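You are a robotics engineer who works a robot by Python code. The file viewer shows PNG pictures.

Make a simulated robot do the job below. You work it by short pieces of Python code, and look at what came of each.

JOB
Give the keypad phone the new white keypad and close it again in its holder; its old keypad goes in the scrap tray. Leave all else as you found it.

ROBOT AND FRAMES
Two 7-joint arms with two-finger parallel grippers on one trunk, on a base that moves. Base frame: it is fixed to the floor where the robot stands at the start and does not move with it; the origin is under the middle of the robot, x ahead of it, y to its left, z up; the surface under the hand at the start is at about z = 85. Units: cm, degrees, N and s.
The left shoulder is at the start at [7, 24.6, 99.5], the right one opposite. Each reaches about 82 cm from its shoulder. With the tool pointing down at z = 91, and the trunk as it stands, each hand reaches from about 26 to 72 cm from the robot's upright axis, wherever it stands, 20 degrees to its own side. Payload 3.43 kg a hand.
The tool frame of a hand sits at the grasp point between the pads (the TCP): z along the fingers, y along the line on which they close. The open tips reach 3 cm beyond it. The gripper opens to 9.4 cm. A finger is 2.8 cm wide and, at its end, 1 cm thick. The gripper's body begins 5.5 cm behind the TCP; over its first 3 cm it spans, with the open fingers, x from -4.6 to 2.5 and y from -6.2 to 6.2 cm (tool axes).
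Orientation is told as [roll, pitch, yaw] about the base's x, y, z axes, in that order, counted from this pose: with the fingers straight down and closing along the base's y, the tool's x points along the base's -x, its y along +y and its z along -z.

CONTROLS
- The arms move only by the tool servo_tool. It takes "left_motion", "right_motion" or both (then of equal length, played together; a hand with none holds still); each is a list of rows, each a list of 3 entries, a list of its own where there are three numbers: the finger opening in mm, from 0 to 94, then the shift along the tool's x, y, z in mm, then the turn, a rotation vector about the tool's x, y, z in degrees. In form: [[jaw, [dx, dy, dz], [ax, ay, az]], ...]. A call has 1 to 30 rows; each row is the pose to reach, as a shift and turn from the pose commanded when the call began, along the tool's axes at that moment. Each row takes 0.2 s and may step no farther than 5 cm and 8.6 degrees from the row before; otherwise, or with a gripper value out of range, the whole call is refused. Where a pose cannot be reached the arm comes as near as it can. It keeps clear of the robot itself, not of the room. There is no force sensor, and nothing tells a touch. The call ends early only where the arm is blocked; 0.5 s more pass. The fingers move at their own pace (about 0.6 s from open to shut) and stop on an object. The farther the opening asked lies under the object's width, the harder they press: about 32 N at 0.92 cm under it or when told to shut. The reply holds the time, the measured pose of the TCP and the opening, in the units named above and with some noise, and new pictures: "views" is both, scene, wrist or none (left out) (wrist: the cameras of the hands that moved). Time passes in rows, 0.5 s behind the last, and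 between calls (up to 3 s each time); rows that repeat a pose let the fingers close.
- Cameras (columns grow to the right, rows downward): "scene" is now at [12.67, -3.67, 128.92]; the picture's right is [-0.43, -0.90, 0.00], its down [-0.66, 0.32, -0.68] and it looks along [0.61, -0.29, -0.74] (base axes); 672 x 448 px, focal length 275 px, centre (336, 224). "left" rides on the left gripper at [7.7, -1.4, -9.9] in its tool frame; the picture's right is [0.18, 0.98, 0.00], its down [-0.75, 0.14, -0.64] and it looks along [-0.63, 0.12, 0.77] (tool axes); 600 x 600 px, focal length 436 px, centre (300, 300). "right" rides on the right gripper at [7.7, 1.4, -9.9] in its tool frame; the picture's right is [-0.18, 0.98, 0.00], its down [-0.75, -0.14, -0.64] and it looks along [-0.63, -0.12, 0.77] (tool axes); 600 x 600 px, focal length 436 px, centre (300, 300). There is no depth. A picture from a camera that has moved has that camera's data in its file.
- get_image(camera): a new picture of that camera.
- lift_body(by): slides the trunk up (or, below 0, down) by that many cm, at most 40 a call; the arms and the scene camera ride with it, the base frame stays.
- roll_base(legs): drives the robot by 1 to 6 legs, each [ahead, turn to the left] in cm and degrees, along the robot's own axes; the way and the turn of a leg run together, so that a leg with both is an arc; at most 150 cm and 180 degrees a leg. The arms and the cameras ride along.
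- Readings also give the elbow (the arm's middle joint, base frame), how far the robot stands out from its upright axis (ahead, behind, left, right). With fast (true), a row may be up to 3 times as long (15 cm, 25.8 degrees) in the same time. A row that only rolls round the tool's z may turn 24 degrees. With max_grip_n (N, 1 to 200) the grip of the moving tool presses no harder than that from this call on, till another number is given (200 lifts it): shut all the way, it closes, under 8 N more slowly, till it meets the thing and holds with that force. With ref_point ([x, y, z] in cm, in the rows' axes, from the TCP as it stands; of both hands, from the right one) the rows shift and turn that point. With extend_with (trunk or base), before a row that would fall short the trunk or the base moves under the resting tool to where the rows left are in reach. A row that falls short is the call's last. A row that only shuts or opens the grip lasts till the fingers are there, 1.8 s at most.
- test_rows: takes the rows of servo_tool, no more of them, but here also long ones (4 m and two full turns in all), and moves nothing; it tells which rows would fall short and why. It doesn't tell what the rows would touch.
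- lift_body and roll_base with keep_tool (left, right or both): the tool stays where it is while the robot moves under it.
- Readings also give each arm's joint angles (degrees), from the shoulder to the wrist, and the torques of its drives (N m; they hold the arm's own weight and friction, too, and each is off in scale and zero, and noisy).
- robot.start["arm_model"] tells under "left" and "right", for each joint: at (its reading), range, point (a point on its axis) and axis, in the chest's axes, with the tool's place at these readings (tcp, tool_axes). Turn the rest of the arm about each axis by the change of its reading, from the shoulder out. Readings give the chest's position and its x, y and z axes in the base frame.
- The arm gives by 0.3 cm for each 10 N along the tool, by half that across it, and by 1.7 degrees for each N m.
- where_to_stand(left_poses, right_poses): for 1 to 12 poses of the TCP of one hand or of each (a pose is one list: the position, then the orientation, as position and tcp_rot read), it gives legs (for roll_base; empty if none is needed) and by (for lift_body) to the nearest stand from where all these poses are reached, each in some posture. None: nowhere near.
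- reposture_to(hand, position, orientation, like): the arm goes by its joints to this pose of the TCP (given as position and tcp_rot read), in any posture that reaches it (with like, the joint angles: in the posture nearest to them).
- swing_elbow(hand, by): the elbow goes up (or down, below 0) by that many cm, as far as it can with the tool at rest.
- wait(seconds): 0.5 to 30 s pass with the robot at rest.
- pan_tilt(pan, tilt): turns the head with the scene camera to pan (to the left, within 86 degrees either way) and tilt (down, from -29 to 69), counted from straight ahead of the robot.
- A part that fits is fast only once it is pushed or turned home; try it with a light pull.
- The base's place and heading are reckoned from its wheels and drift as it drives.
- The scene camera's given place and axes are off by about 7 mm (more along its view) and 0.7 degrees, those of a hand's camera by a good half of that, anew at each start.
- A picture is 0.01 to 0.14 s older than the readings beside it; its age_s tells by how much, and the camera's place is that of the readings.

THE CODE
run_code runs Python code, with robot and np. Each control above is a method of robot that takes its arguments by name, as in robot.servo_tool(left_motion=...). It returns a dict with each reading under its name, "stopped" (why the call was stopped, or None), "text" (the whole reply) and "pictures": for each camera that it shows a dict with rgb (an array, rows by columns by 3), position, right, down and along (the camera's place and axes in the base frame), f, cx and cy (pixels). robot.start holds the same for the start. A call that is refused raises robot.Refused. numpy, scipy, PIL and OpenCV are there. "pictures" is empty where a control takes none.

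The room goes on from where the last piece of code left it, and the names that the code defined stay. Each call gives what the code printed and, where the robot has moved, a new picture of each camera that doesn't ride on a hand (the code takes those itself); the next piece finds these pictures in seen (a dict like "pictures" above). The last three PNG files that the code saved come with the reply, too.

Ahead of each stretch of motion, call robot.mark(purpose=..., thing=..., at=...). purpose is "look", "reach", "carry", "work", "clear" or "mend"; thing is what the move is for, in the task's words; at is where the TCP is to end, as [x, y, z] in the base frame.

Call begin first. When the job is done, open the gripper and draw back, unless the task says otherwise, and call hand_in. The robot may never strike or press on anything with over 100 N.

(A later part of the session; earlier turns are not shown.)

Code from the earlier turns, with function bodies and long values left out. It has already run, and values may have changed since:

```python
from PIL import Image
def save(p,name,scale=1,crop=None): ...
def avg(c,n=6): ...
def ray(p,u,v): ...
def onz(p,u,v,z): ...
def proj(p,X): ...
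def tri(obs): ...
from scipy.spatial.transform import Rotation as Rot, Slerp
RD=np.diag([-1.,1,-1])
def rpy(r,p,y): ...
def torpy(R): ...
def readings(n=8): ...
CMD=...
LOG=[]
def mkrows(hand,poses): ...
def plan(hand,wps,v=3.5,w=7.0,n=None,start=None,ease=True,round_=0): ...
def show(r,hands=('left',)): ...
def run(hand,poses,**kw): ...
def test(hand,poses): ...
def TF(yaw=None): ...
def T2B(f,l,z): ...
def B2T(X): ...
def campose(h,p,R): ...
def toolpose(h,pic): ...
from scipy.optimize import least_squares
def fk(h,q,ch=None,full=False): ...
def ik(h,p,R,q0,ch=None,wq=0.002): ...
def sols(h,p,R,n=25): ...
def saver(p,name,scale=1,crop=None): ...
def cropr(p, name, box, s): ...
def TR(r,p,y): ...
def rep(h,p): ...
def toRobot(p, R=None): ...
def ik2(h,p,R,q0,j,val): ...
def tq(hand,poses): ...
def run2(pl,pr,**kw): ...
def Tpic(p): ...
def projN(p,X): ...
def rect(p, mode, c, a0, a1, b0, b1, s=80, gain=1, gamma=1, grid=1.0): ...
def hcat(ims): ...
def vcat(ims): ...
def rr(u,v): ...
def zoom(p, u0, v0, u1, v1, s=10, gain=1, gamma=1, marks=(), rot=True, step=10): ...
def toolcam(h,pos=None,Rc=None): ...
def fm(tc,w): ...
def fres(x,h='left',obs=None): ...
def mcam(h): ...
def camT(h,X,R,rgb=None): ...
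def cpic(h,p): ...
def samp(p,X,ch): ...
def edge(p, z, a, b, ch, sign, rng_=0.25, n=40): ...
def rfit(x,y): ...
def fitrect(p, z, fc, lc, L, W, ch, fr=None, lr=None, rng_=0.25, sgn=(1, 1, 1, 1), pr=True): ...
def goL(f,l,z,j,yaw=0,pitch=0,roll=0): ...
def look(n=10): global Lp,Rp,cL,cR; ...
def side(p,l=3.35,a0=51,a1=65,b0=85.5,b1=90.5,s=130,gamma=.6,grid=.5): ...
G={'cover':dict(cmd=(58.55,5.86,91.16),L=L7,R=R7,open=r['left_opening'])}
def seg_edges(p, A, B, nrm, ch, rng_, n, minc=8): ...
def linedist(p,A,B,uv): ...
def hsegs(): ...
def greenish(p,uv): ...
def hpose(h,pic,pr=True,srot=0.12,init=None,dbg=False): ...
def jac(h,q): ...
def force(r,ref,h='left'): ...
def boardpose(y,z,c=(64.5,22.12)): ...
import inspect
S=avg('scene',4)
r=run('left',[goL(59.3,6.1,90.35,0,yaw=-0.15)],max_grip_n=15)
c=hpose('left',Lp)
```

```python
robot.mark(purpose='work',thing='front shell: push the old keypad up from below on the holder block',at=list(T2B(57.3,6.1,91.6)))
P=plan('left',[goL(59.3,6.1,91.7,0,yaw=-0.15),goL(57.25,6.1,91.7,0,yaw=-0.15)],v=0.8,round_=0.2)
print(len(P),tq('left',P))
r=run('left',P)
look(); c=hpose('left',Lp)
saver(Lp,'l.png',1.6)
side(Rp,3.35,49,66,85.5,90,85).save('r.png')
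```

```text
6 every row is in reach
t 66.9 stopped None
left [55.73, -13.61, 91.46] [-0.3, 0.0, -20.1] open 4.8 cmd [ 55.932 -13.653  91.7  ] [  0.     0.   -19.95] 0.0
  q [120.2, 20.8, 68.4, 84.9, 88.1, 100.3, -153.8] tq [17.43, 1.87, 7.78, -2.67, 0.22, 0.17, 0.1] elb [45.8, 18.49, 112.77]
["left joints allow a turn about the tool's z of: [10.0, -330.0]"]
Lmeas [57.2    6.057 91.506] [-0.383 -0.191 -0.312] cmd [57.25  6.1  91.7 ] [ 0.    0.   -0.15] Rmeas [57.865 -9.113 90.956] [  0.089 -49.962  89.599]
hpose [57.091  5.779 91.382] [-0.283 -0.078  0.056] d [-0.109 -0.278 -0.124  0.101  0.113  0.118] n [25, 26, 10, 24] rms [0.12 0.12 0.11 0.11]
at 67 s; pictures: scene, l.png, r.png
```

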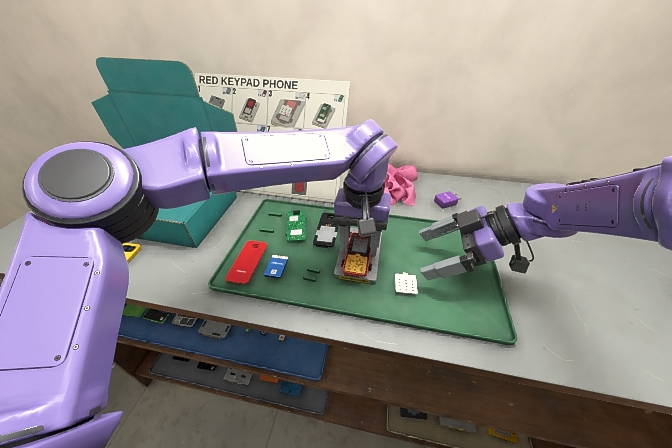

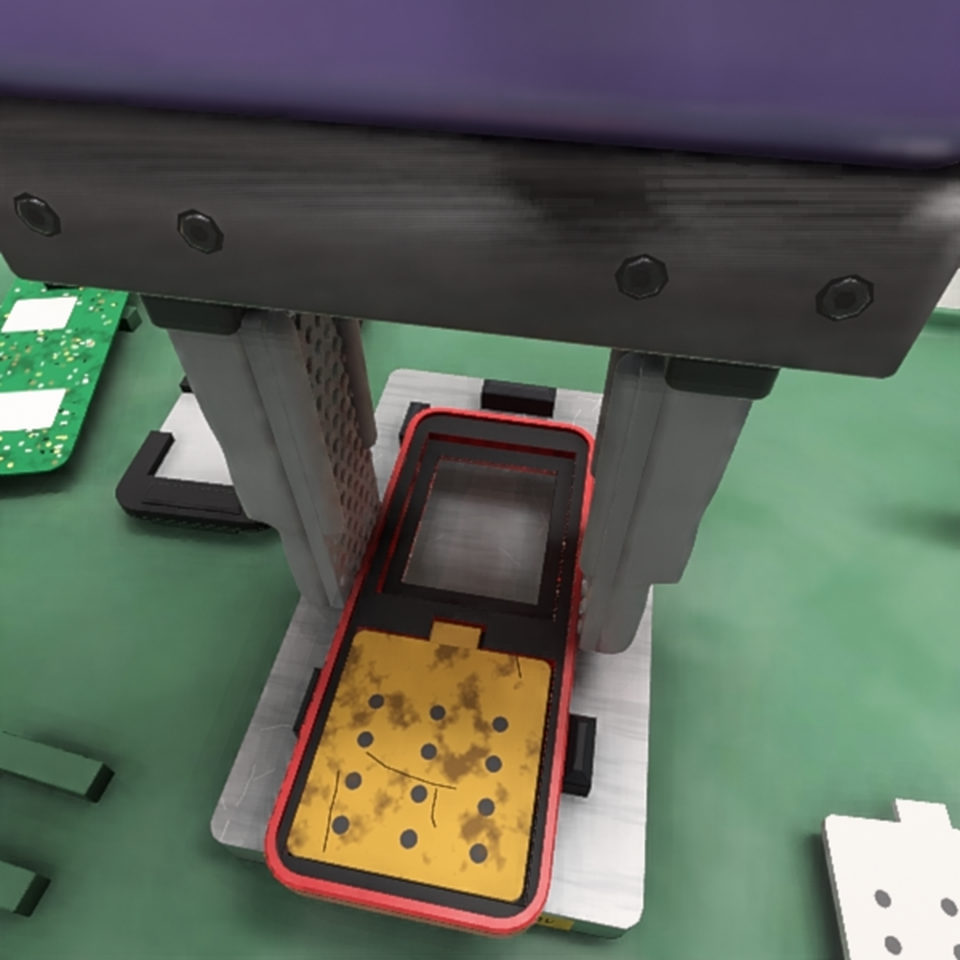

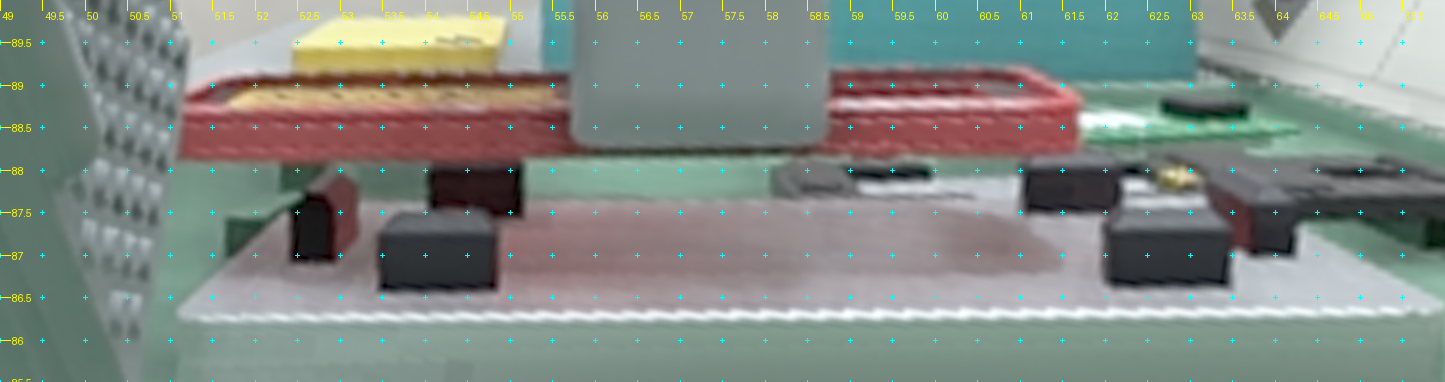

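```python
REF_S=[r]
P=plan('left',[goL(57.25,6.08,90.75,0,yaw=-0.15)],v=0.3)
print(len(P))
r=run('left',P); force(r,REF_S)
look(); c=hpose('left',Lp)
saver(Lp,'l.png',1.6)
side(Rp,3.35,49,66,85.5,90,85).save('r.png')
```

```text
5
t 68.2 stopped None
left [55.73, -13.72, 90.6] [-0.3, 0.0, -20.1] open 4.8 cmd [ 55.925 -13.672  90.75 ] [  0.     0.   -19.95] 0.0
  q [119.4, 20.9, 68.2, 85.6, 87.8, 99.2, -152.8] tq [16.64, 1.59, 7.58, -2.81, 0.09, 0.01, 0.09] elb [46.31, 18.67, 112.29]
["left joints allow a turn about the tool's z of: [10.0, -320.0]"]
force by the arm (f,l,z) [ 1.9 -1.5 -1.9]
Lmeas [56.982  6.082 90.66 ] [-0.256 -0.044 -0.329] cmd [57.25  6.08 90.75] [ 0.    0.   -0.15] Rmeas [57.87  -9.101 90.952] [  0.09  -49.944  89.602]
hpose [57.045  5.738 90.459] [-0.186 -0.008  0.065] d [ 0.063 -0.344 -0.201  0.069  0.036  0.144] n [24, 24, 11, 24] rms [0.13 0.09 0.11 0.09]
at 68 s; pictures: scene, l.png, r.png
```

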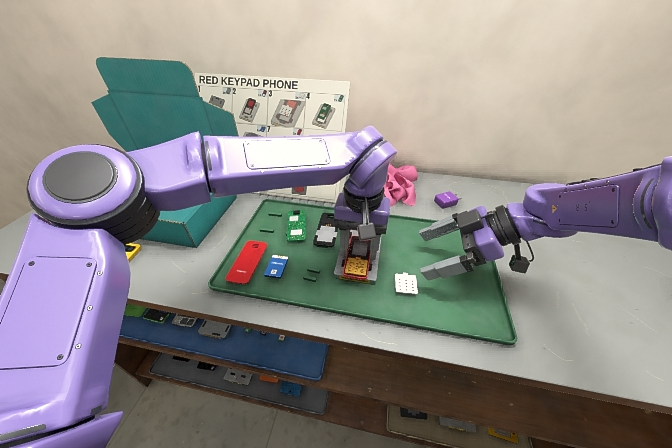

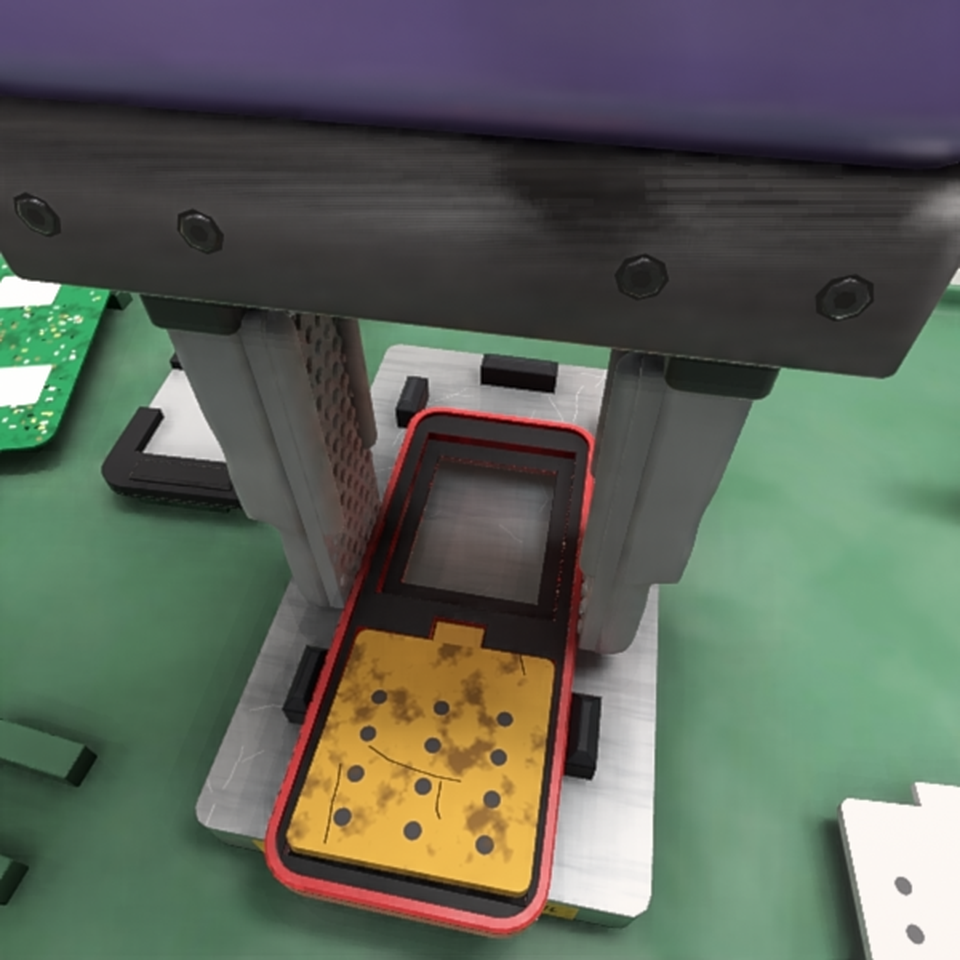

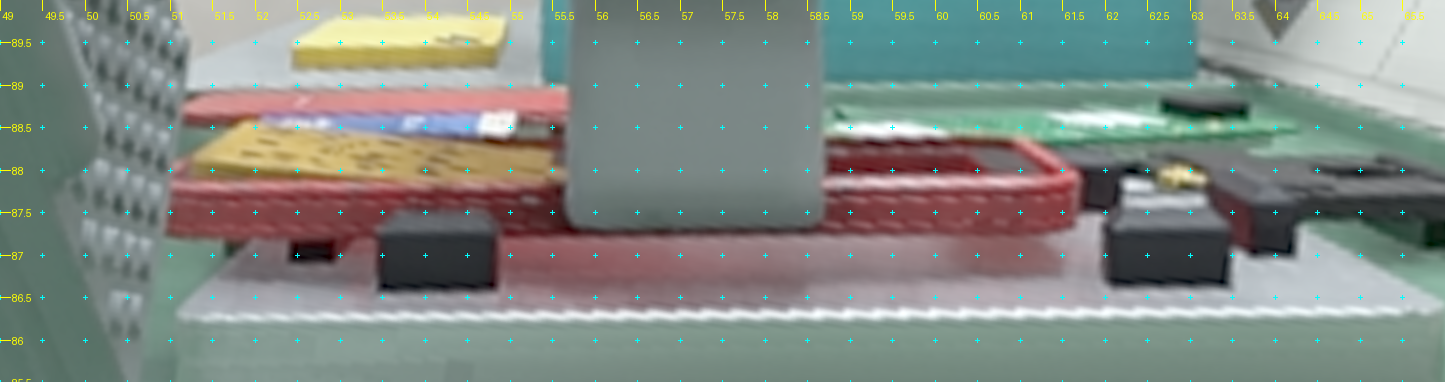

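```python
P=plan('left',[goL(57.3,6.09,90.25,0,yaw=-0.15)],v=0.25)
r=run('left',P); force(r,REF_S)
look(); c=hpose('left',Lp)
saver(Lp,'l.png',1.6)
side(Rp,3.35,49,66,85.5,90,85).save('r.png')
```

```text
t 69.3 stopped None
left [55.64, -13.75, 89.98] [-0.3, 0.1, -20.2] open 4.81 cmd [ 55.975 -13.68   90.25 ] [  0.     0.   -19.95] 0.0
  q [118.8, 20.8, 68.1, 85.5, 87.7, 98.7, -152.5] tq [16.23, 1.12, 7.59, -2.24, 0.27, -0.06, 0.13] elb [46.3, 18.43, 112.25]
["left joints allow a turn about the tool's z of: [20.0, -320.0]"]
force by the arm (f,l,z) [ 0.6 -2.  -2.6]
Lmeas [57.093  6.019 90.091] [-0.294  0.025 -0.437] cmd [57.3   6.09 90.25] [ 0.    0.   -0.15] Rmeas [57.868 -9.068 90.958] [  0.078 -49.927  89.616]
hpose [57.094  5.7   89.97 ] [-0.194  0.057  0.027] d [ 0.001 -0.318 -0.12   0.1    0.032  0.214] n [23, 23, 12, 24] rms [0.1  0.12 0.1  0.1 ]
at 69 s; pictures: scene, l.png, r.png
```

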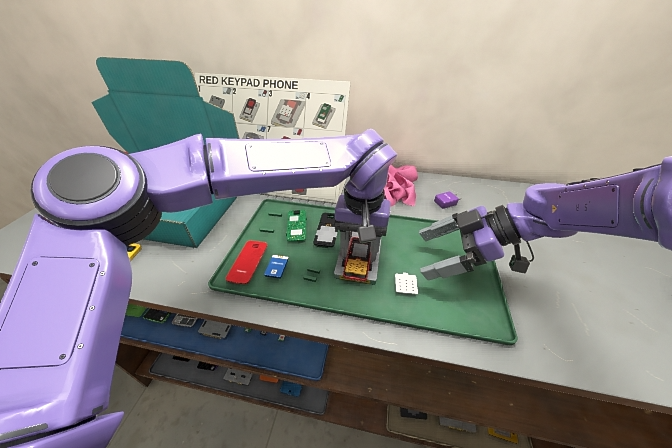

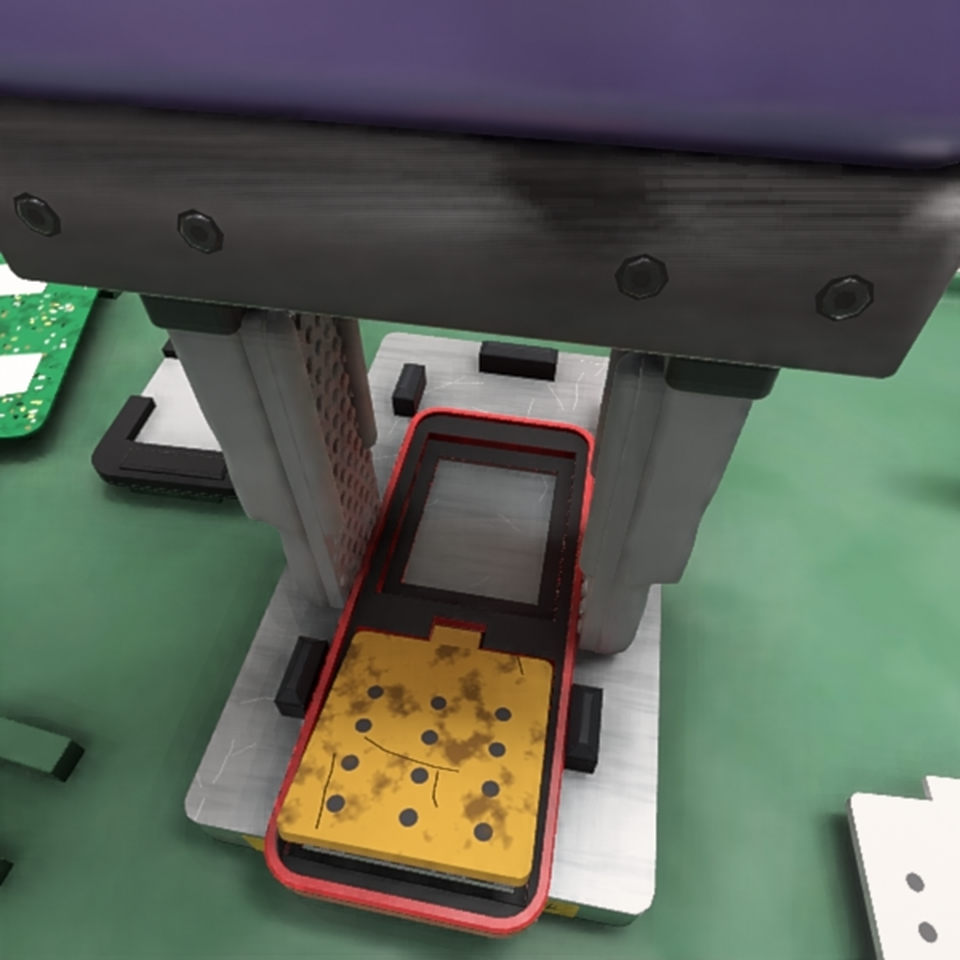

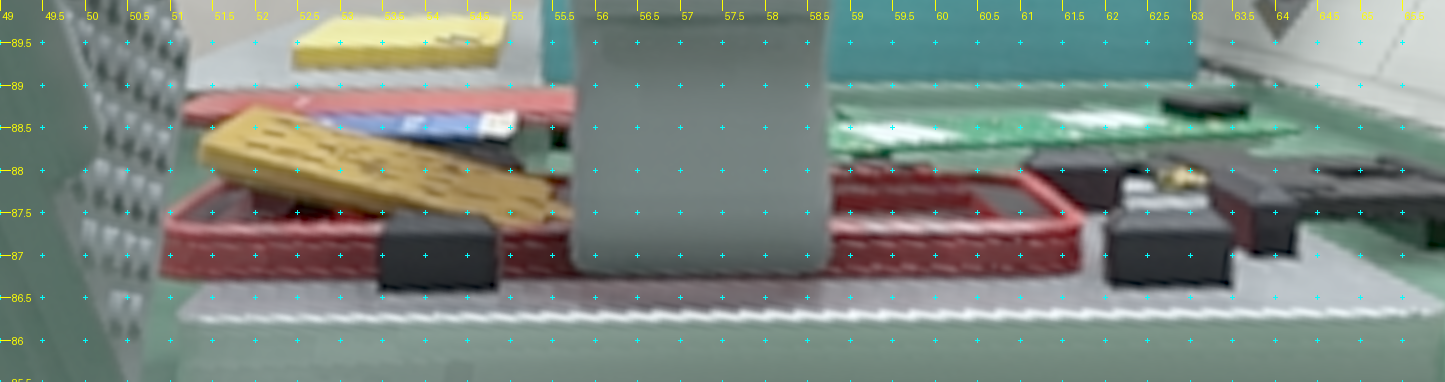

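```python
from scipy import ndimage as ndi
def backz(c,uv,z):
    uv=np.atleast_2d(uv); 
    d=np.outer((uv[:,0]-c['cx'])/c['f'],c['right'])+np.outer((uv[:,1]-c['cy'])/c['f'],c['down'])+np.array(c['along'])
    t=(z-c['position'][2])/d[:,2]
    return np.array(c['position'])+d*t[:,None]
print([k for k in c.keys()])
def dotc(rgb,uv,rad=7):
    # centroid of a dark dot near uv (continuous px)
    g=rgb[...,0].astype(float)
    for it in range(3):
        u,v=uv; x0,y0=int(u-rad-3),int(v-rad-3)
        if x0<0 or y0<0 or x0+2*rad+8>g.shape[1] or y0+2*rad+8>g.shape[0]: return None
        W=g[y0:y0+2*rad+8,x0:x0+2*rad+8]; yy,xx=np.mgrid[y0:y0+W.shape[0],x0:x0+W.shape[1]]+.5
        m=np.hypot(xx-u,yy-v)<rad
        lo,hi=np.percentile(W[m],3),np.percentile(W[m],85)
        if hi-lo<35: return None
        w=np.clip(((lo+0.55*(hi-lo))-W)/(0.3*(hi-lo)),0,1)*m
        uv=np.array([(w*xx).sum(),(w*yy).sum()])/w.sum()
    return uv
c0=hpose('left',G['shell']['L'])
D0=[]
for f in (55.95,55.22,54.48,53.75):
    for l in (6.97,5.78,4.59):
        uv=dotc(c0['rgb'],projN(c0,np.array([f,l,87.1])),8)
        D0.append(backz(c0,uv,87.1)[0])
D0=np.array(D0); print(D0.round(3))
o=fitrect(c0,87.1,55.26,5.78,4.2,4.0,np.array([0,1,-.3]),lr=(4.2,5.0))
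```

```text
['position', 'right', 'down', 'along', 'f', 'cx', 'cy', 'rgb', 'X', 'R', 'E']
hpose [59.191  5.753 89.947] [-0.234 -0.062  0.074] d [-0.035 -0.346 -0.138  0.044  0.024  0.065] n [26, 26, 0, 23] rms [ 0.06  0.12 -1.    0.08]
[[55.965  6.972 87.1  ]
 [55.966  5.786 87.1  ]
 [55.966  4.599 87.1  ]
 [55.237  6.975 87.1  ]
 [55.235  5.782 87.1  ]
 [55.239  4.599 87.1  ]
 [54.498  6.975 87.1  ]
 [54.498  5.786 87.1  ]
 [54.495  4.599 87.1  ]
 [53.769  6.974 87.1  ]
 [53.769  5.786 87.1  ]
 [53.77   4.597 87.1  ]]
{'f': 55.278, 'l': 5.788, 'L': 4.183, 'W': 3.977, 'yawL': 0.075, 'yawR': -0.001, 'yawN': 0.084, 'yawF': 0.084, 'near': 53.186, 'far': 57.369} sd [0.002 0.001 0.001 0.001]
at 69 s; pictures: none, as the robot has not moved
```

```python
KD=np.array([[x,y,0] for x in (0.691,-0.041,-0.783,-1.516) for y in (1.195,0,-1.195)])
def kR(a): return Rot.from_euler('xyz',a,degrees=True).as_matrix()
def kfit(cams,x0,rad=8,free=(1,1,1,1,1,1),pr=True,it=2):
    x=np.array(x0,float); free=np.array(free,bool)
    for k in range(it):
        obs=[]
        for c in cams:
            P=KD@kR(x[3:]).T+x[:3]
            for i,p in enumerate(P):
                uv0=projN(c,p); uv=dotc(c['rgb'],uv0,rad)
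                if uv is not None and np.linalg.norm(uv-uv0)<rad: obs.append((c,i,uv))
        def res(y):
            z=x.copy(); z[free]=y; P=KD@kR(z[3:]).T+z[:3]
            return np.concatenate([projN(c,P[i])-uv for c,i,uv in obs])
        s=least_squares(res,x[free],loss='soft_l1',f_scale=0.3); x[free]=s.x
    if pr: print('keypad',x.round(3),'n',len(obs),'rms',np.sqrt(np.mean(s.fun**2)).round(3))
    return x
def koutline(x):
    o=np.array([[-2.1,-2,0],[2.1,-2,0],[2.1,-.5,0],[2.6,-.5,0],[2.6,.5,0],[2.1,.5,0],[2.1,2,0],[-2.1,2,0],[-2.1,-2,0]])
    return o@kR(x[3:]).T+x[:3]
k0=kfit([c0],[55.28,5.79,87.05,0,0,0])
c=hpose('left',Lp)
k1=kfit([c],[53.3,5.74,87.65,0,14,0],rad=9,it=3)
print(koutline(k1).round(2))
zoom(c,240,20,450,240,5,marks=[projN(c,koutline(k1))]+[projN(c,p) for p in KD@kR(k1[3:]).T+k1[:3]]).save('a.png')
```

```text
keypad [55.301  5.796 87.028 -0.117 -0.164 -0.025] n 12 rms 0.056
hpose [57.094  5.7   89.97 ] [-0.194  0.057  0.027] d [ 0.001 -0.318 -0.12   0.1    0.032  0.214] n [23, 23, 12, 24] rms [0.1  0.12 0.1  0.1 ]
keypad [53.222  5.707 87.718  0.025 15.433  0.428] n 12 rms 0.134
[[51.21  3.69 88.28]
 [55.26  3.72 87.16]
 [55.25  5.22 87.16]
 [55.73  5.23 87.03]
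 [55.72  6.23 87.03]
 [55.24  6.22 87.16]
 [55.23  7.72 87.16]
 [51.18  7.69 88.28]
 [51.21  3.69 88.28]]
at 69 s; pictures: a.png
```

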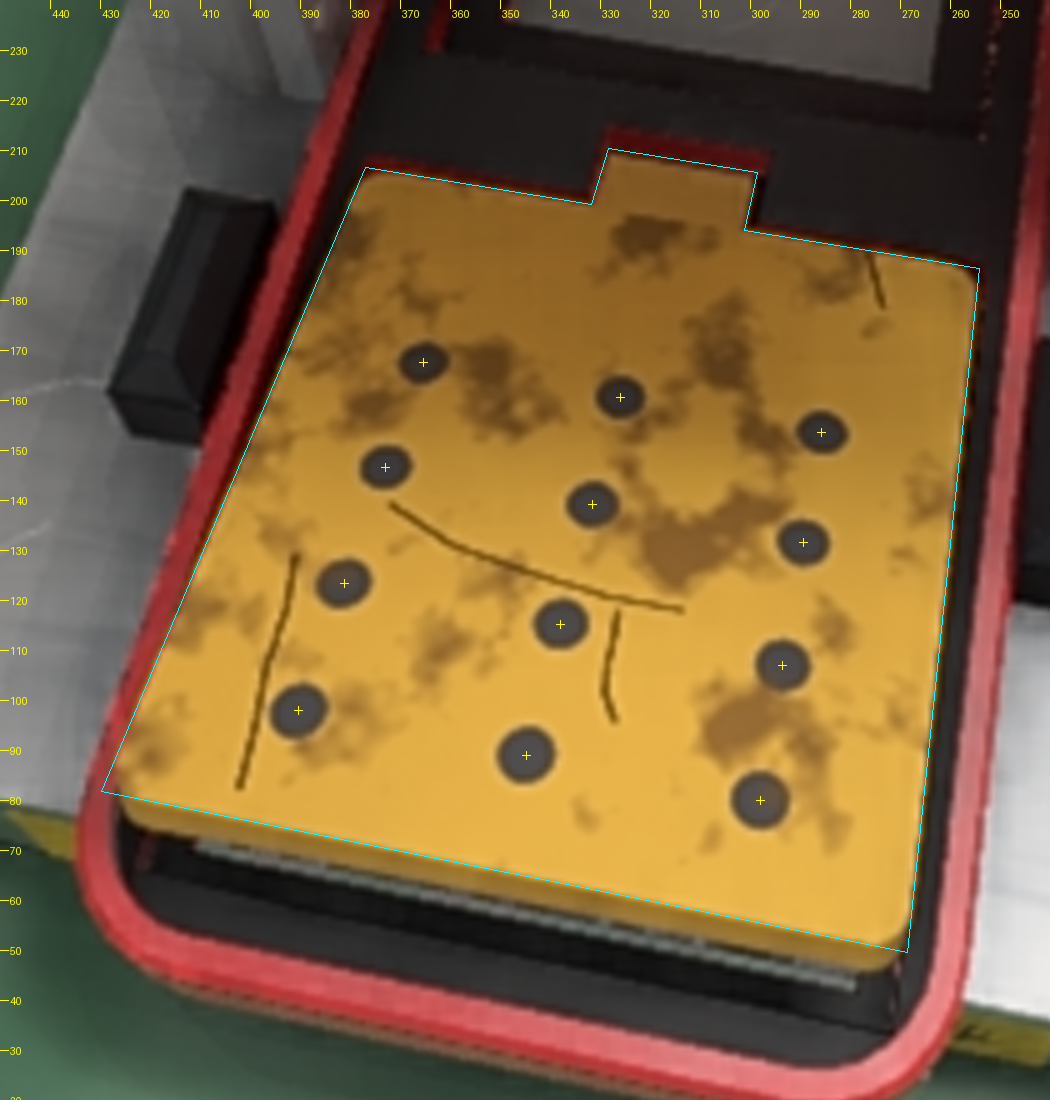

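```python
r=LOG[-1]
print(r['text'])
def rpyB(R): return list(torpy(R))
for tgt in [(65,78,91),(66,79,90),(68,79.5,90)]:
  for yaw in (35,45,55):
    for pitch in (-35,-45,-55,-65):
        p,R,j=goL(*tgt,0,yaw=yaw,pitch=pitch)
        w=robot.where_to_stand(left_poses=[list(map(float,p))+list(map(float,torpy(R)))])
        print(tgt,yaw,pitch,w.get('legs'),w.get('by'))
```

```text
t: 69.3
left_position: [55.64, -13.75, 89.98]
left_tcp_rot: [-0.3, 0.1, -20.2]
left_opening: 4.81
left_joint angles: [118.8, 20.8, 68.1, 85.5, 87.7, 98.7, -152.5]
left_joint torques: [16.23, 1.12, 7.59, -2.24, 0.27, -0.06, 0.13]
left_elbow: [46.3, 18.43, 112.25]
right_position: [51.44, -27.89, 91.09]
right_tcp_rot: [0.1, -49.9, 69.9]
right_opening: 9.42
right_joint angles: [146.6, -7.1, -4.5, 96.0, 88.6, -83.8, -100.5]
right_joint torques: [14.76, 1.29, -1.17, -6.19, 0.58, -0.11, 0.0]
right_elbow: [20.98, -29.73, 121.76]
left joints allow a turn about the tool's z of: [20.0, -320.0]
trunk travel left (down, up): [-57.5, 26.5]
robot x, y, heading: [4.91, -1.01, -20.1]
stands out: [59.3, 27.2, 39.9, 30.9]
chest position: [4.85, -0.85, 99.53]
chest axes: [[0.9384, -0.3454, -0.0001], [0.3454, 0.9384, -0.0003], [0.0002, 0.0002, 1.0]]
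head pan, tilt: [11.9, 41.9]
(65, 78, 91) 35 -35 [[0.0, 63.4], [16.77, 0.0], [0.0, -63.4]] 0.0
(65, 78, 91) 35 -45 [[0.0, 63.4], [16.77, 0.0], [0.0, -63.4]] 0.0
(65, 78, 91) 35 -55 [[0.0, 45.0], [10.61, 0.0], [0.0, -45.0]] 0.0
(65, 78, 91) 35 -65 [[0.0, 45.0], [10.61, 0.0], [0.0, -45.0]] 0.0
(65, 78, 91) 45 -35 [[0.0, 63.4], [16.77, 0.0], [0.0, -63.4]] 0.0
(65, 78, 91) 45 -45 [[0.0, 63.4], [16.77, 0.0], [0.0, -63.4]] 0.0
(65, 78, 91) 45 -55 [[0.0, 45.0], [10.61, 0.0], [0.0, -45.0]] 0.0
(65, 78, 91) 45 -65 [[0.0, 45.0], [10.61, 0.0], [0.0, -45.0]] 0.0
(65, 78, 91) 55 -35 [[0.0, 63.4], [16.77, 0.0], [0.0, -63.4]] 0.0
(65, 78, 91) 55 -45 [[0.0, 63.4], [16.77, 0.0], [0.0, -63.4]] 0.0
(65, 78, 91) 55 -55 [[0.0, 45.0], [10.61, 0.0], [0.0, -45.0]] 0.0
(65, 78, 91) 55 -65 [[0.0, 45.0], [10.61, 0.0], [0.0, -45.0]] 0.0
(66, 79, 90) 35 -35 [[0.0, 63.4], [16.77, 0.0], [0.0, -63.4]] 0.0
(66, 79, 90) 35 -45 [[0.0, 63.4], [16.77, 0.0], [0.0, -63.4]] 0.0
(66, 79, 90) 35 -55 [[0.0, 45.0], [10.61, 0.0], [0.0, -45.0]] 0.0
(66, 79, 90) 35 -65 [[0.0, 45.0], [10.61, 0.0], [0.0, -45.0]] 0.0
(66, 79, 90) 45 -35 [[0.0, 63.4], [16.77, 0.0], [0.0, -63.4]] 0.0
(66, 79, 90) 45 -45 [[0.0, 63.4], [16.77, 0.0], [0.0, -63.4]] 0.0
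(66, 79, 90) 45 -55 [[0.0, 45.0], [10.61, 0.0], [0.0, -45.0]] 0.0
(66, 79, 90) 45 -65 [[0.0, 45.0], [10.61, 0.0], [0.0, -45.0]] 0.0
(66, 79, 90) 55 -35 [[0.0, 63.4], [16.77, 0.0], [0.0, -63.4]] 0.0
(66, 79, 90) 55 -45 [[0.0, 63.4], [16.77, 0.0], [0.0, -63.4]] 0.0
(66, 79, 90) 55 -55 [[0.0, 45.0], [10.61, 0.0], [0.0, -45.0]] 0.0
(66, 79, 90) 55 -65 [[0.0, 45.0], [10.61, 0.0], [0.0, -45.0]] 0.0
(68, 79.5, 90) 35 -35 [[0.0, 71.6], [23.72, 0.0], [0.0, -71.6]] 0.0
(68, 79.5, 90) 35 -45 [[0.0, 63.4], [16.77, 0.0], [0.0, -63.4]] 0.0
(68, 79.5, 90) 35 -55 [[0.0, 63.4], [16.77, 0.0], [0.0, -63.4]] 0.0
(68, 79.5, 90) 35 -65 [[0.0, 45.0], [10.61, 0.0], [0.0, -45.0]] 0.0
(68, 79.5, 90) 45 -35 [[0.0, 71.6], [23.72, 0.0], [0.0, -71.6]] 0.0
(68, 79.5, 90) 45 -45 [[0.0, 63.4], [16.77, 0.0], [0.0, -63.4]] 0.0
(68, 79.5, 90) 45 -55 [[0.0, 63.4], [16.77, 0.0], [0.0, -63.4]] 0.0
(68, 79.5, 90) 45 -65 [[0.0, 45.0], [10.61, 0.0], [0.0, -45.0]] 0.0
(68, 79.5, 90) 55 -35 [[0.0, 71.6], [23.72, 0.0], [0.0, -71.6]] 0.0
(68, 79.5, 90) 55 -45 [[0.0, 63.4], [16.77, 0.0], [0.0, -63.4]] 0.0
(68, 79.5, 90) 55 -55 [[0.0, 63.4], [16.77, 0.0], [0.0, -63.4]] 0.0
(68, 79.5, 90) 55 -65 [[0.0, 45.0], [10.61, 0.0], [0.0, -45.0]] 0.0
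at 69 s; pictures: scene
```

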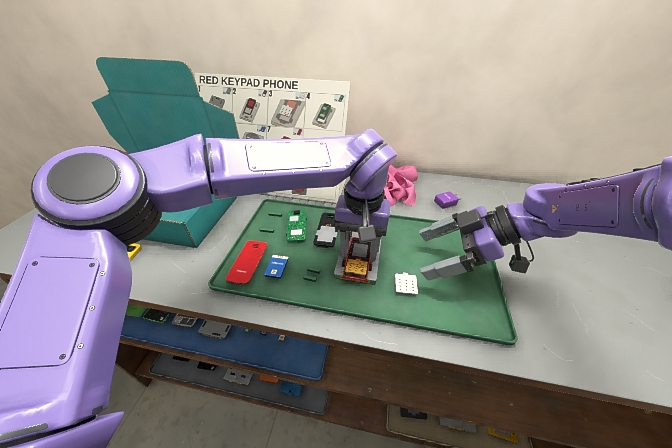

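```python
robot.mark(purpose='reach',thing='old keypad',at=list(T2B(52.3,6.08,91.2)))
f0=B2T(CMD['left'][0])
P=[goL(57.3,6.09,90.25,57,yaw=-0.15)]
P+=plan('left',[goL(57.1,6.1,91.7,57,yaw=-0.1,pitch=2),goL(54.5,6.1,92.3,54,yaw=0,pitch=9),goL(52.45,6.1,91.85,50,yaw=0.2,pitch=15)],v=1.5,w=4.5,round_=0.4,start=list(P[0]))
print(len(P),tq('left',P))
r=run('left',P)
look(); c=hpose('left',Lp)
k1=kfit([c],k1,rad=8,it=3)
saver(Lp,'l.png',1.6)
side(Rp,3.35,49,66,85.5,90,85).save('r.png')
```

```text
7 every row is in reach
t 71.8 stopped None
left [51.33, -12.04, 91.62] [-0.2, 15.0, -19.7] open 5.0 cmd [ 51.415 -12.027  91.85 ] [  0.   15.  -19.6] 50.0
  q [119.6, 20.5, 68.3, 84.6, 95.0, 111.4, -159.3] tq [17.15, 0.93, 7.34, -3.04, 0.28, 0.38, 0.1] elb [46.38, 18.2, 112.58]
["left joints allow a turn about the tool's z of: [10.0, -360.0]"]
Lmeas [52.257  6.116 91.764] [-0.019 15.005  0.117] cmd [52.45  6.1  91.85] [ 0.  15.   0.2] Rmeas [57.862 -9.104 90.952] [  0.081 -49.945  89.603]
hpose [52.389  5.753 91.473] [-0.022 15.011  0.278] d [ 0.131 -0.363 -0.291 -0.002  0.005 -0.089] n [9, 3, 1, 0] rms [ 0.17  0.85  0.   -1.  ]
keypad [53.284  5.762 87.556  0.656 15.932  0.519] n 12 rms 0.489
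at 72 s; pictures: scene, l.png, r.png
```

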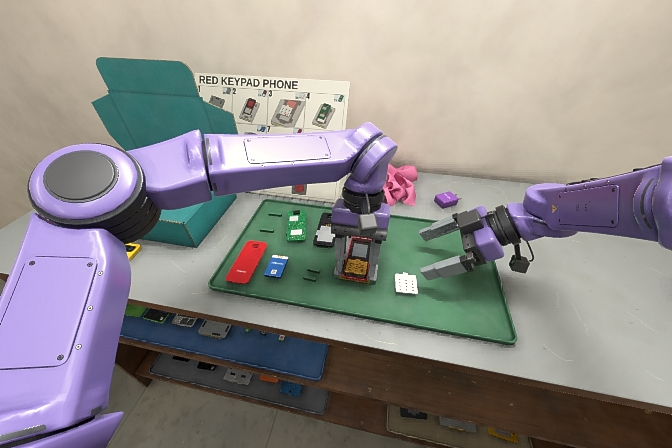

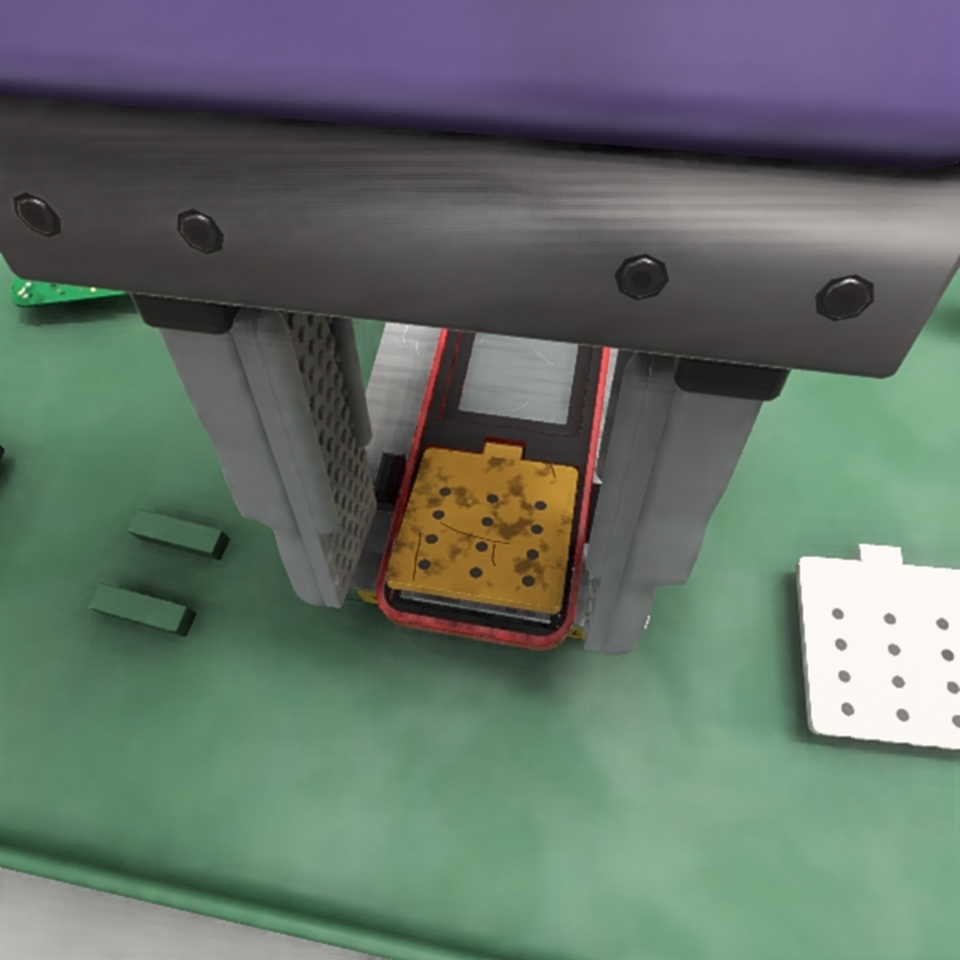

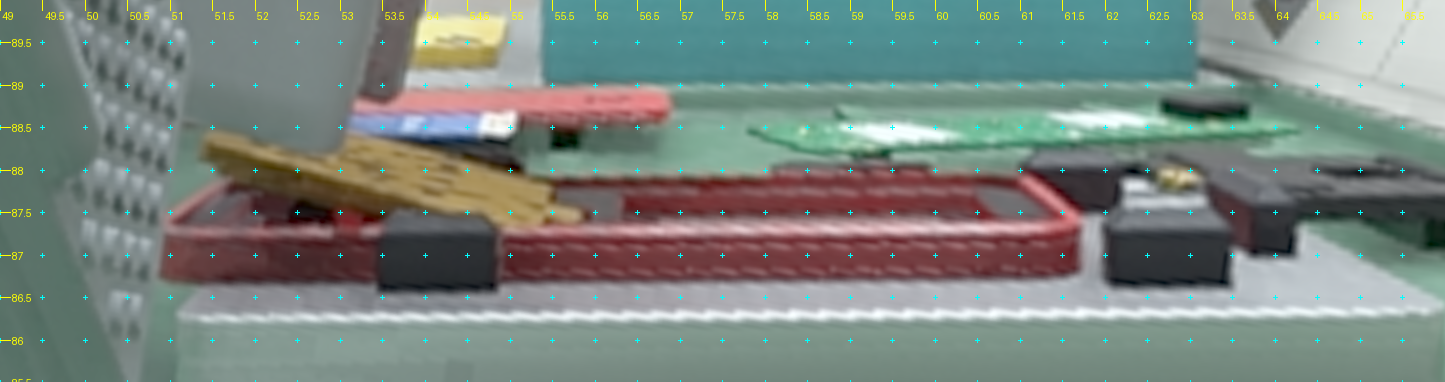

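```python
LpE=Lp; cE=dict(cL)
robot.mark(purpose='reach',thing='old keypad',at=list(T2B(52.3,6.1,91.12)))
P=plan('left',[goL(52.3,6.1,91.12,48,yaw=0.3,pitch=15)],v=0.4)
P+=[goL(52.3,6.1,91.12,0,yaw=0.3,pitch=15)]
r=run('left',P,max_grip_n=12)
look(); c=hpose('left',Lp)
k2=kfit([c],k1,rad=6,it=3)
saver(Lp,'l.png',1.6)
side(Rp,3.35,49,60,85.5,90,120).save('r.png')
hcat([rect(cE,'top',85.8,10,20,47,56,70),rect(cE,'top',86.25,-8,0,48,57,70)]).save('c.png')
```

```text
t 74.9 stopped None
left [51.05, -11.94, 90.82] [-0.1, 15.0, -19.7] open 3.97 cmd [ 51.274 -11.977  91.12 ] [  0.   15.  -19.5] 0
  q [119.0, 20.8, 68.2, 85.5, 94.9, 110.4, -158.4] tq [16.2, 0.88, 7.56, -3.04, 0.37, 0.36, 0.04] elb [46.16, 18.37, 112.17]
["left joints allow a turn about the tool's z of: [10.0, -360.0]"]
Lmeas [52.147  6.183 90.954] [-0.09  14.989  0.154] cmd [52.3   6.1  91.12] [ 0.  15.   0.3] Rmeas [57.865 -9.113 90.952] [  0.087 -49.946  89.599]
hpose [51.957  5.795 90.948] [-0.091 14.995  3.991] d [-0.189 -0.389 -0.006 -0.001  0.006  3.587] n [0, 10, 2, 0] rms [-1.    0.86  0.16 -1.  ]
keypad [52.922  5.862 87.985 -0.109 14.356  3.862] n 12 rms 0.125
at 75 s; pictures: scene, l.png, r.png, c.png
```

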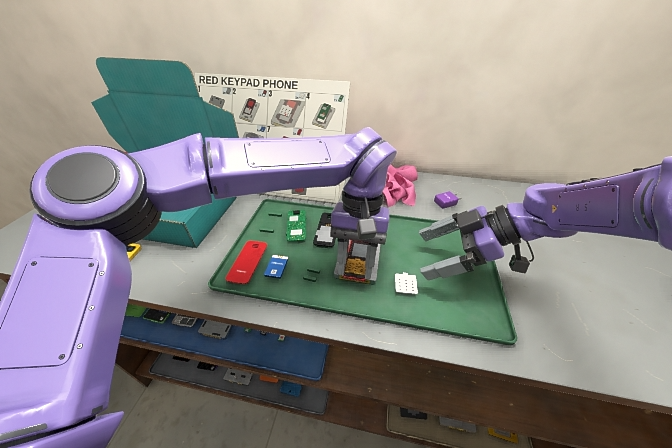

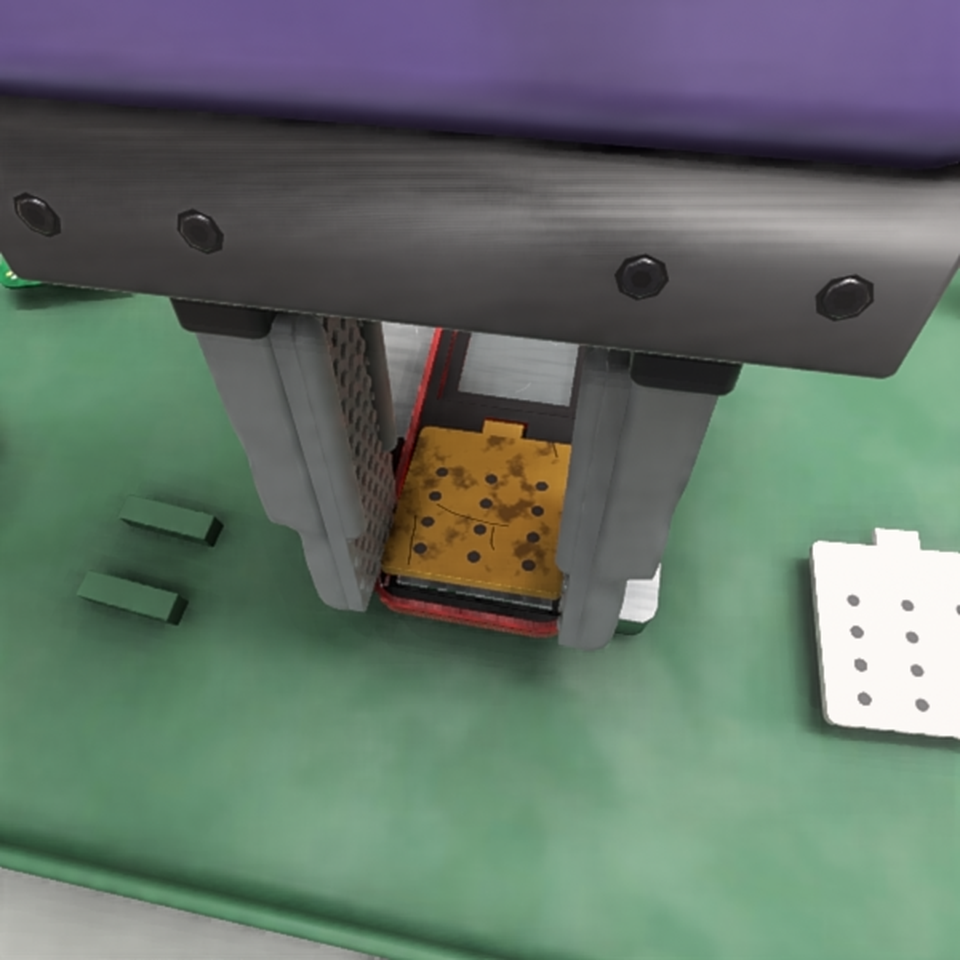

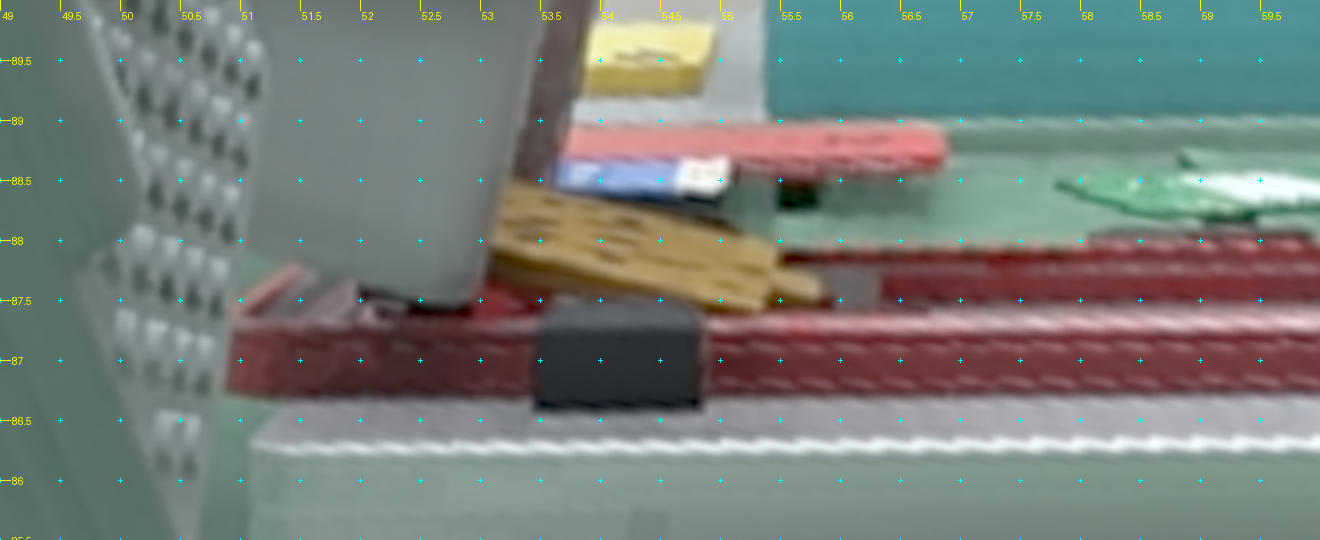

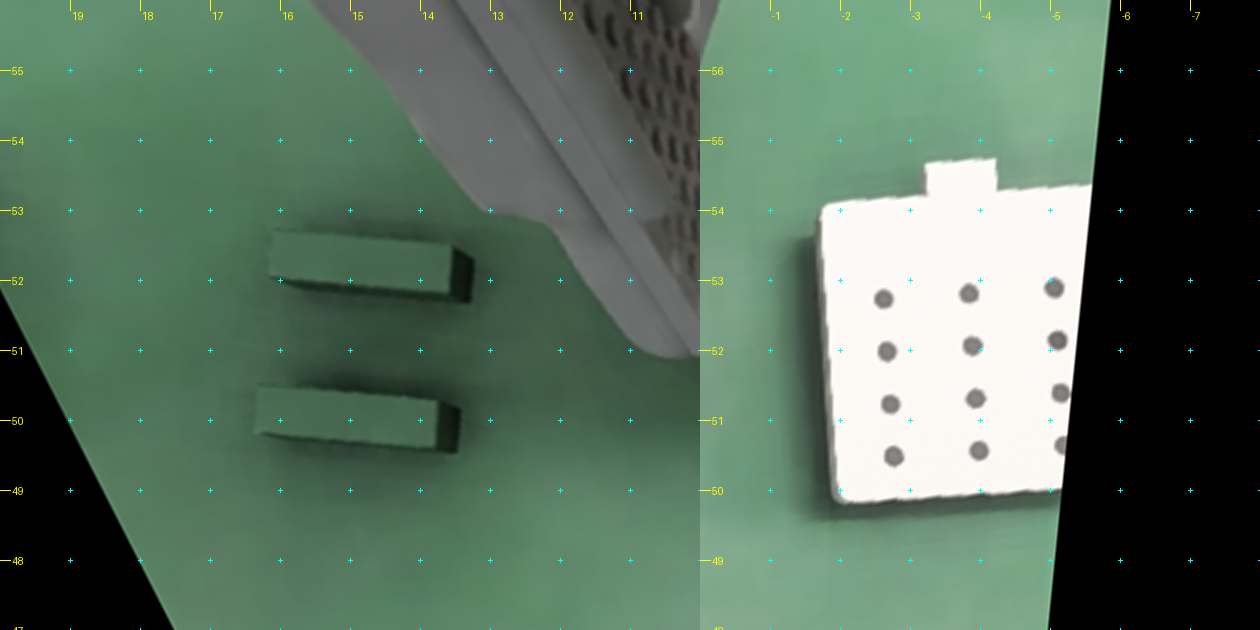

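```python
kk=kfit([cL],k1+np.array([0,0.4,0.1,0,0,0]),rad=6,it=3)
Rk=kR(kk[3:]); rel=cL['R'].T@(kk[:3]-cL['X']); print('rel tool',rel, 'rel rot',Rot.from_matrix((cL['R']@RD).T@Rk).as_euler('xyz',degrees=True))
kn=kfit([cE],[52.12,-3.88,86.25,0,0,3.5],rad=7,it=3)
kn=kfit([cE],kn,rad=7,it=3,free=(1,1,1,0,0,1)); 
kn2=kfit([cL],np.r_[kn[:3],0,0,kn[5]],rad=7,it=3,free=(1,1,1,0,0,1))
kn3=kfit([cE],np.r_[kn[:3],0,0,kn[5]],rad=7,it=3,free=(1,1,1,0,0,1))
hcat([rect(cL,'top',85.8,12,18,48,54,110),rect(cE,'top',85.8,12,18,48,54,110)]).save('c.png')
```

```text
keypad [53.109  6.185 88.003 -0.158 14.424 -0.007] n 12 rms 0.125
rel tool [-1.693  0.003  2.601] rel rot [-0.026 -0.565 -0.157]
keypad [52.002 -3.731 86.581 -0.489  0.102  3.585] n 9 rms 0.043
keypad [52.002 -3.731 86.581 -0.489  0.102  3.585] n 9 rms 0.043
keypad [52.033 -3.716 86.53   0.     0.     3.701] n 8 rms 0.046
keypad [51.994 -3.716 86.609  0.     0.     3.601] n 9 rms 0.066
at 75 s; pictures: c.png
```

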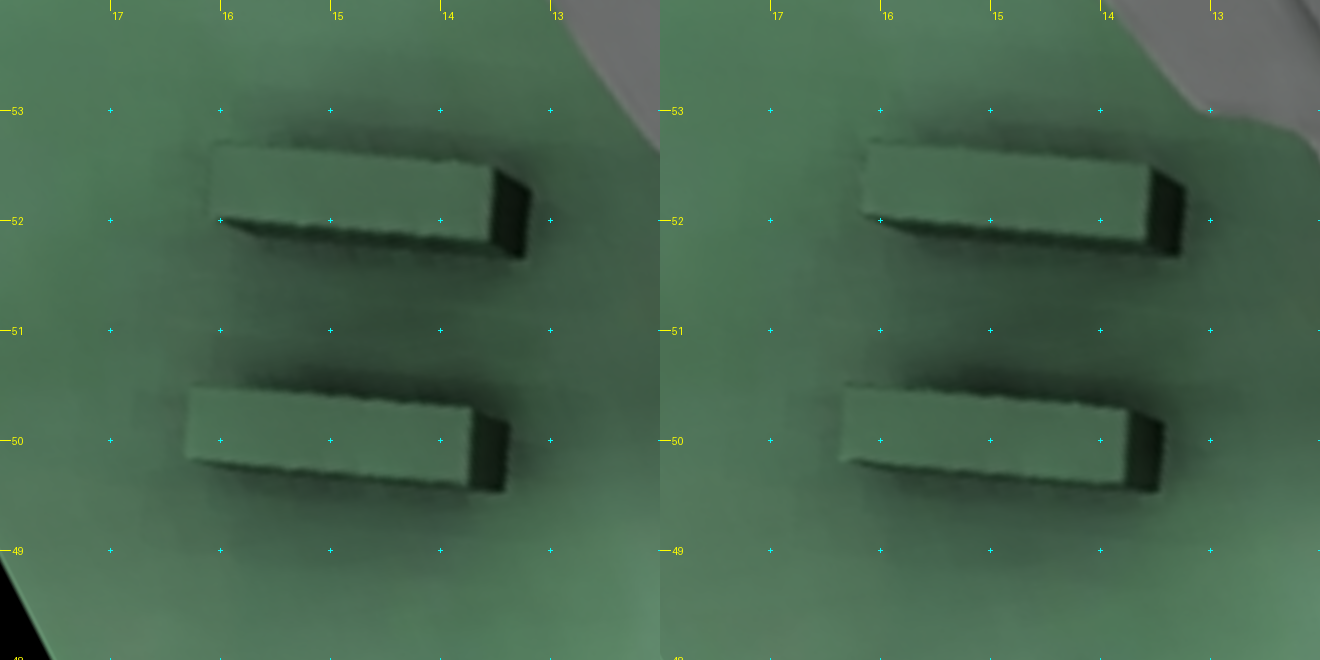

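```python
robot.mark(purpose='carry',thing='old keypad to the free rest',at=list(T2B(49.5,14.9,89.2)))
P=plan('left',[goL(52.25,6.1,92.6,0,yaw=0.3,pitch=13)],v=0.7,n=3)
P+=plan('left',[goL(51.3,10,92.9,0,yaw=-2,pitch=6),goL(49.5,14.9,91.5,0,yaw=-3.8,pitch=0.5),goL(49.5,14.9,89.75,0,yaw=-3.8,pitch=0.5)],v=2.2,round_=0.5,start=list(P[-1]))
print(len(P),tq('left',P))
r=run('left',P)
look()
kk=kfit([cL],np.r_[cL['X']+cL['R']@rel,0,0,-4],rad=6,it=3)
saver(Lp,'l.png',1.6)
side(Rp,12.9,45,58,84.5,90,110).save('r.png')
```

```text
10 every row is in reach
t 78.1 stopped None
left [51.34, -2.83, 89.29] [-0.1, 0.4, -23.6] open 3.97 cmd [51.621 -2.748 89.75 ] [  0.    0.5 -23.6] 0.0
  q [125.6, 43.1, 65.3, 112.5, 84.3, 98.3, -151.4] tq [13.95, -1.14, 7.79, -2.19, 0.16, 0.05, 0.12] elb [44.11, 29.86, 112.04]
["left joints allow a turn about the tool's z of: [20.0, -360.0]"]
Lmeas [49.231 15.043 89.445] [-0.198  0.53  -3.866] cmd [49.5  14.9  89.75] [ 0.   0.5 -3.8] Rmeas [57.87  -9.1   90.951] [  0.08 -49.94  89.61]
keypad [50.927 14.927 86.784 -0.325 -0.45  -4.073] n 12 rms 0.401
at 78 s; pictures: scene, l.png, r.png
```

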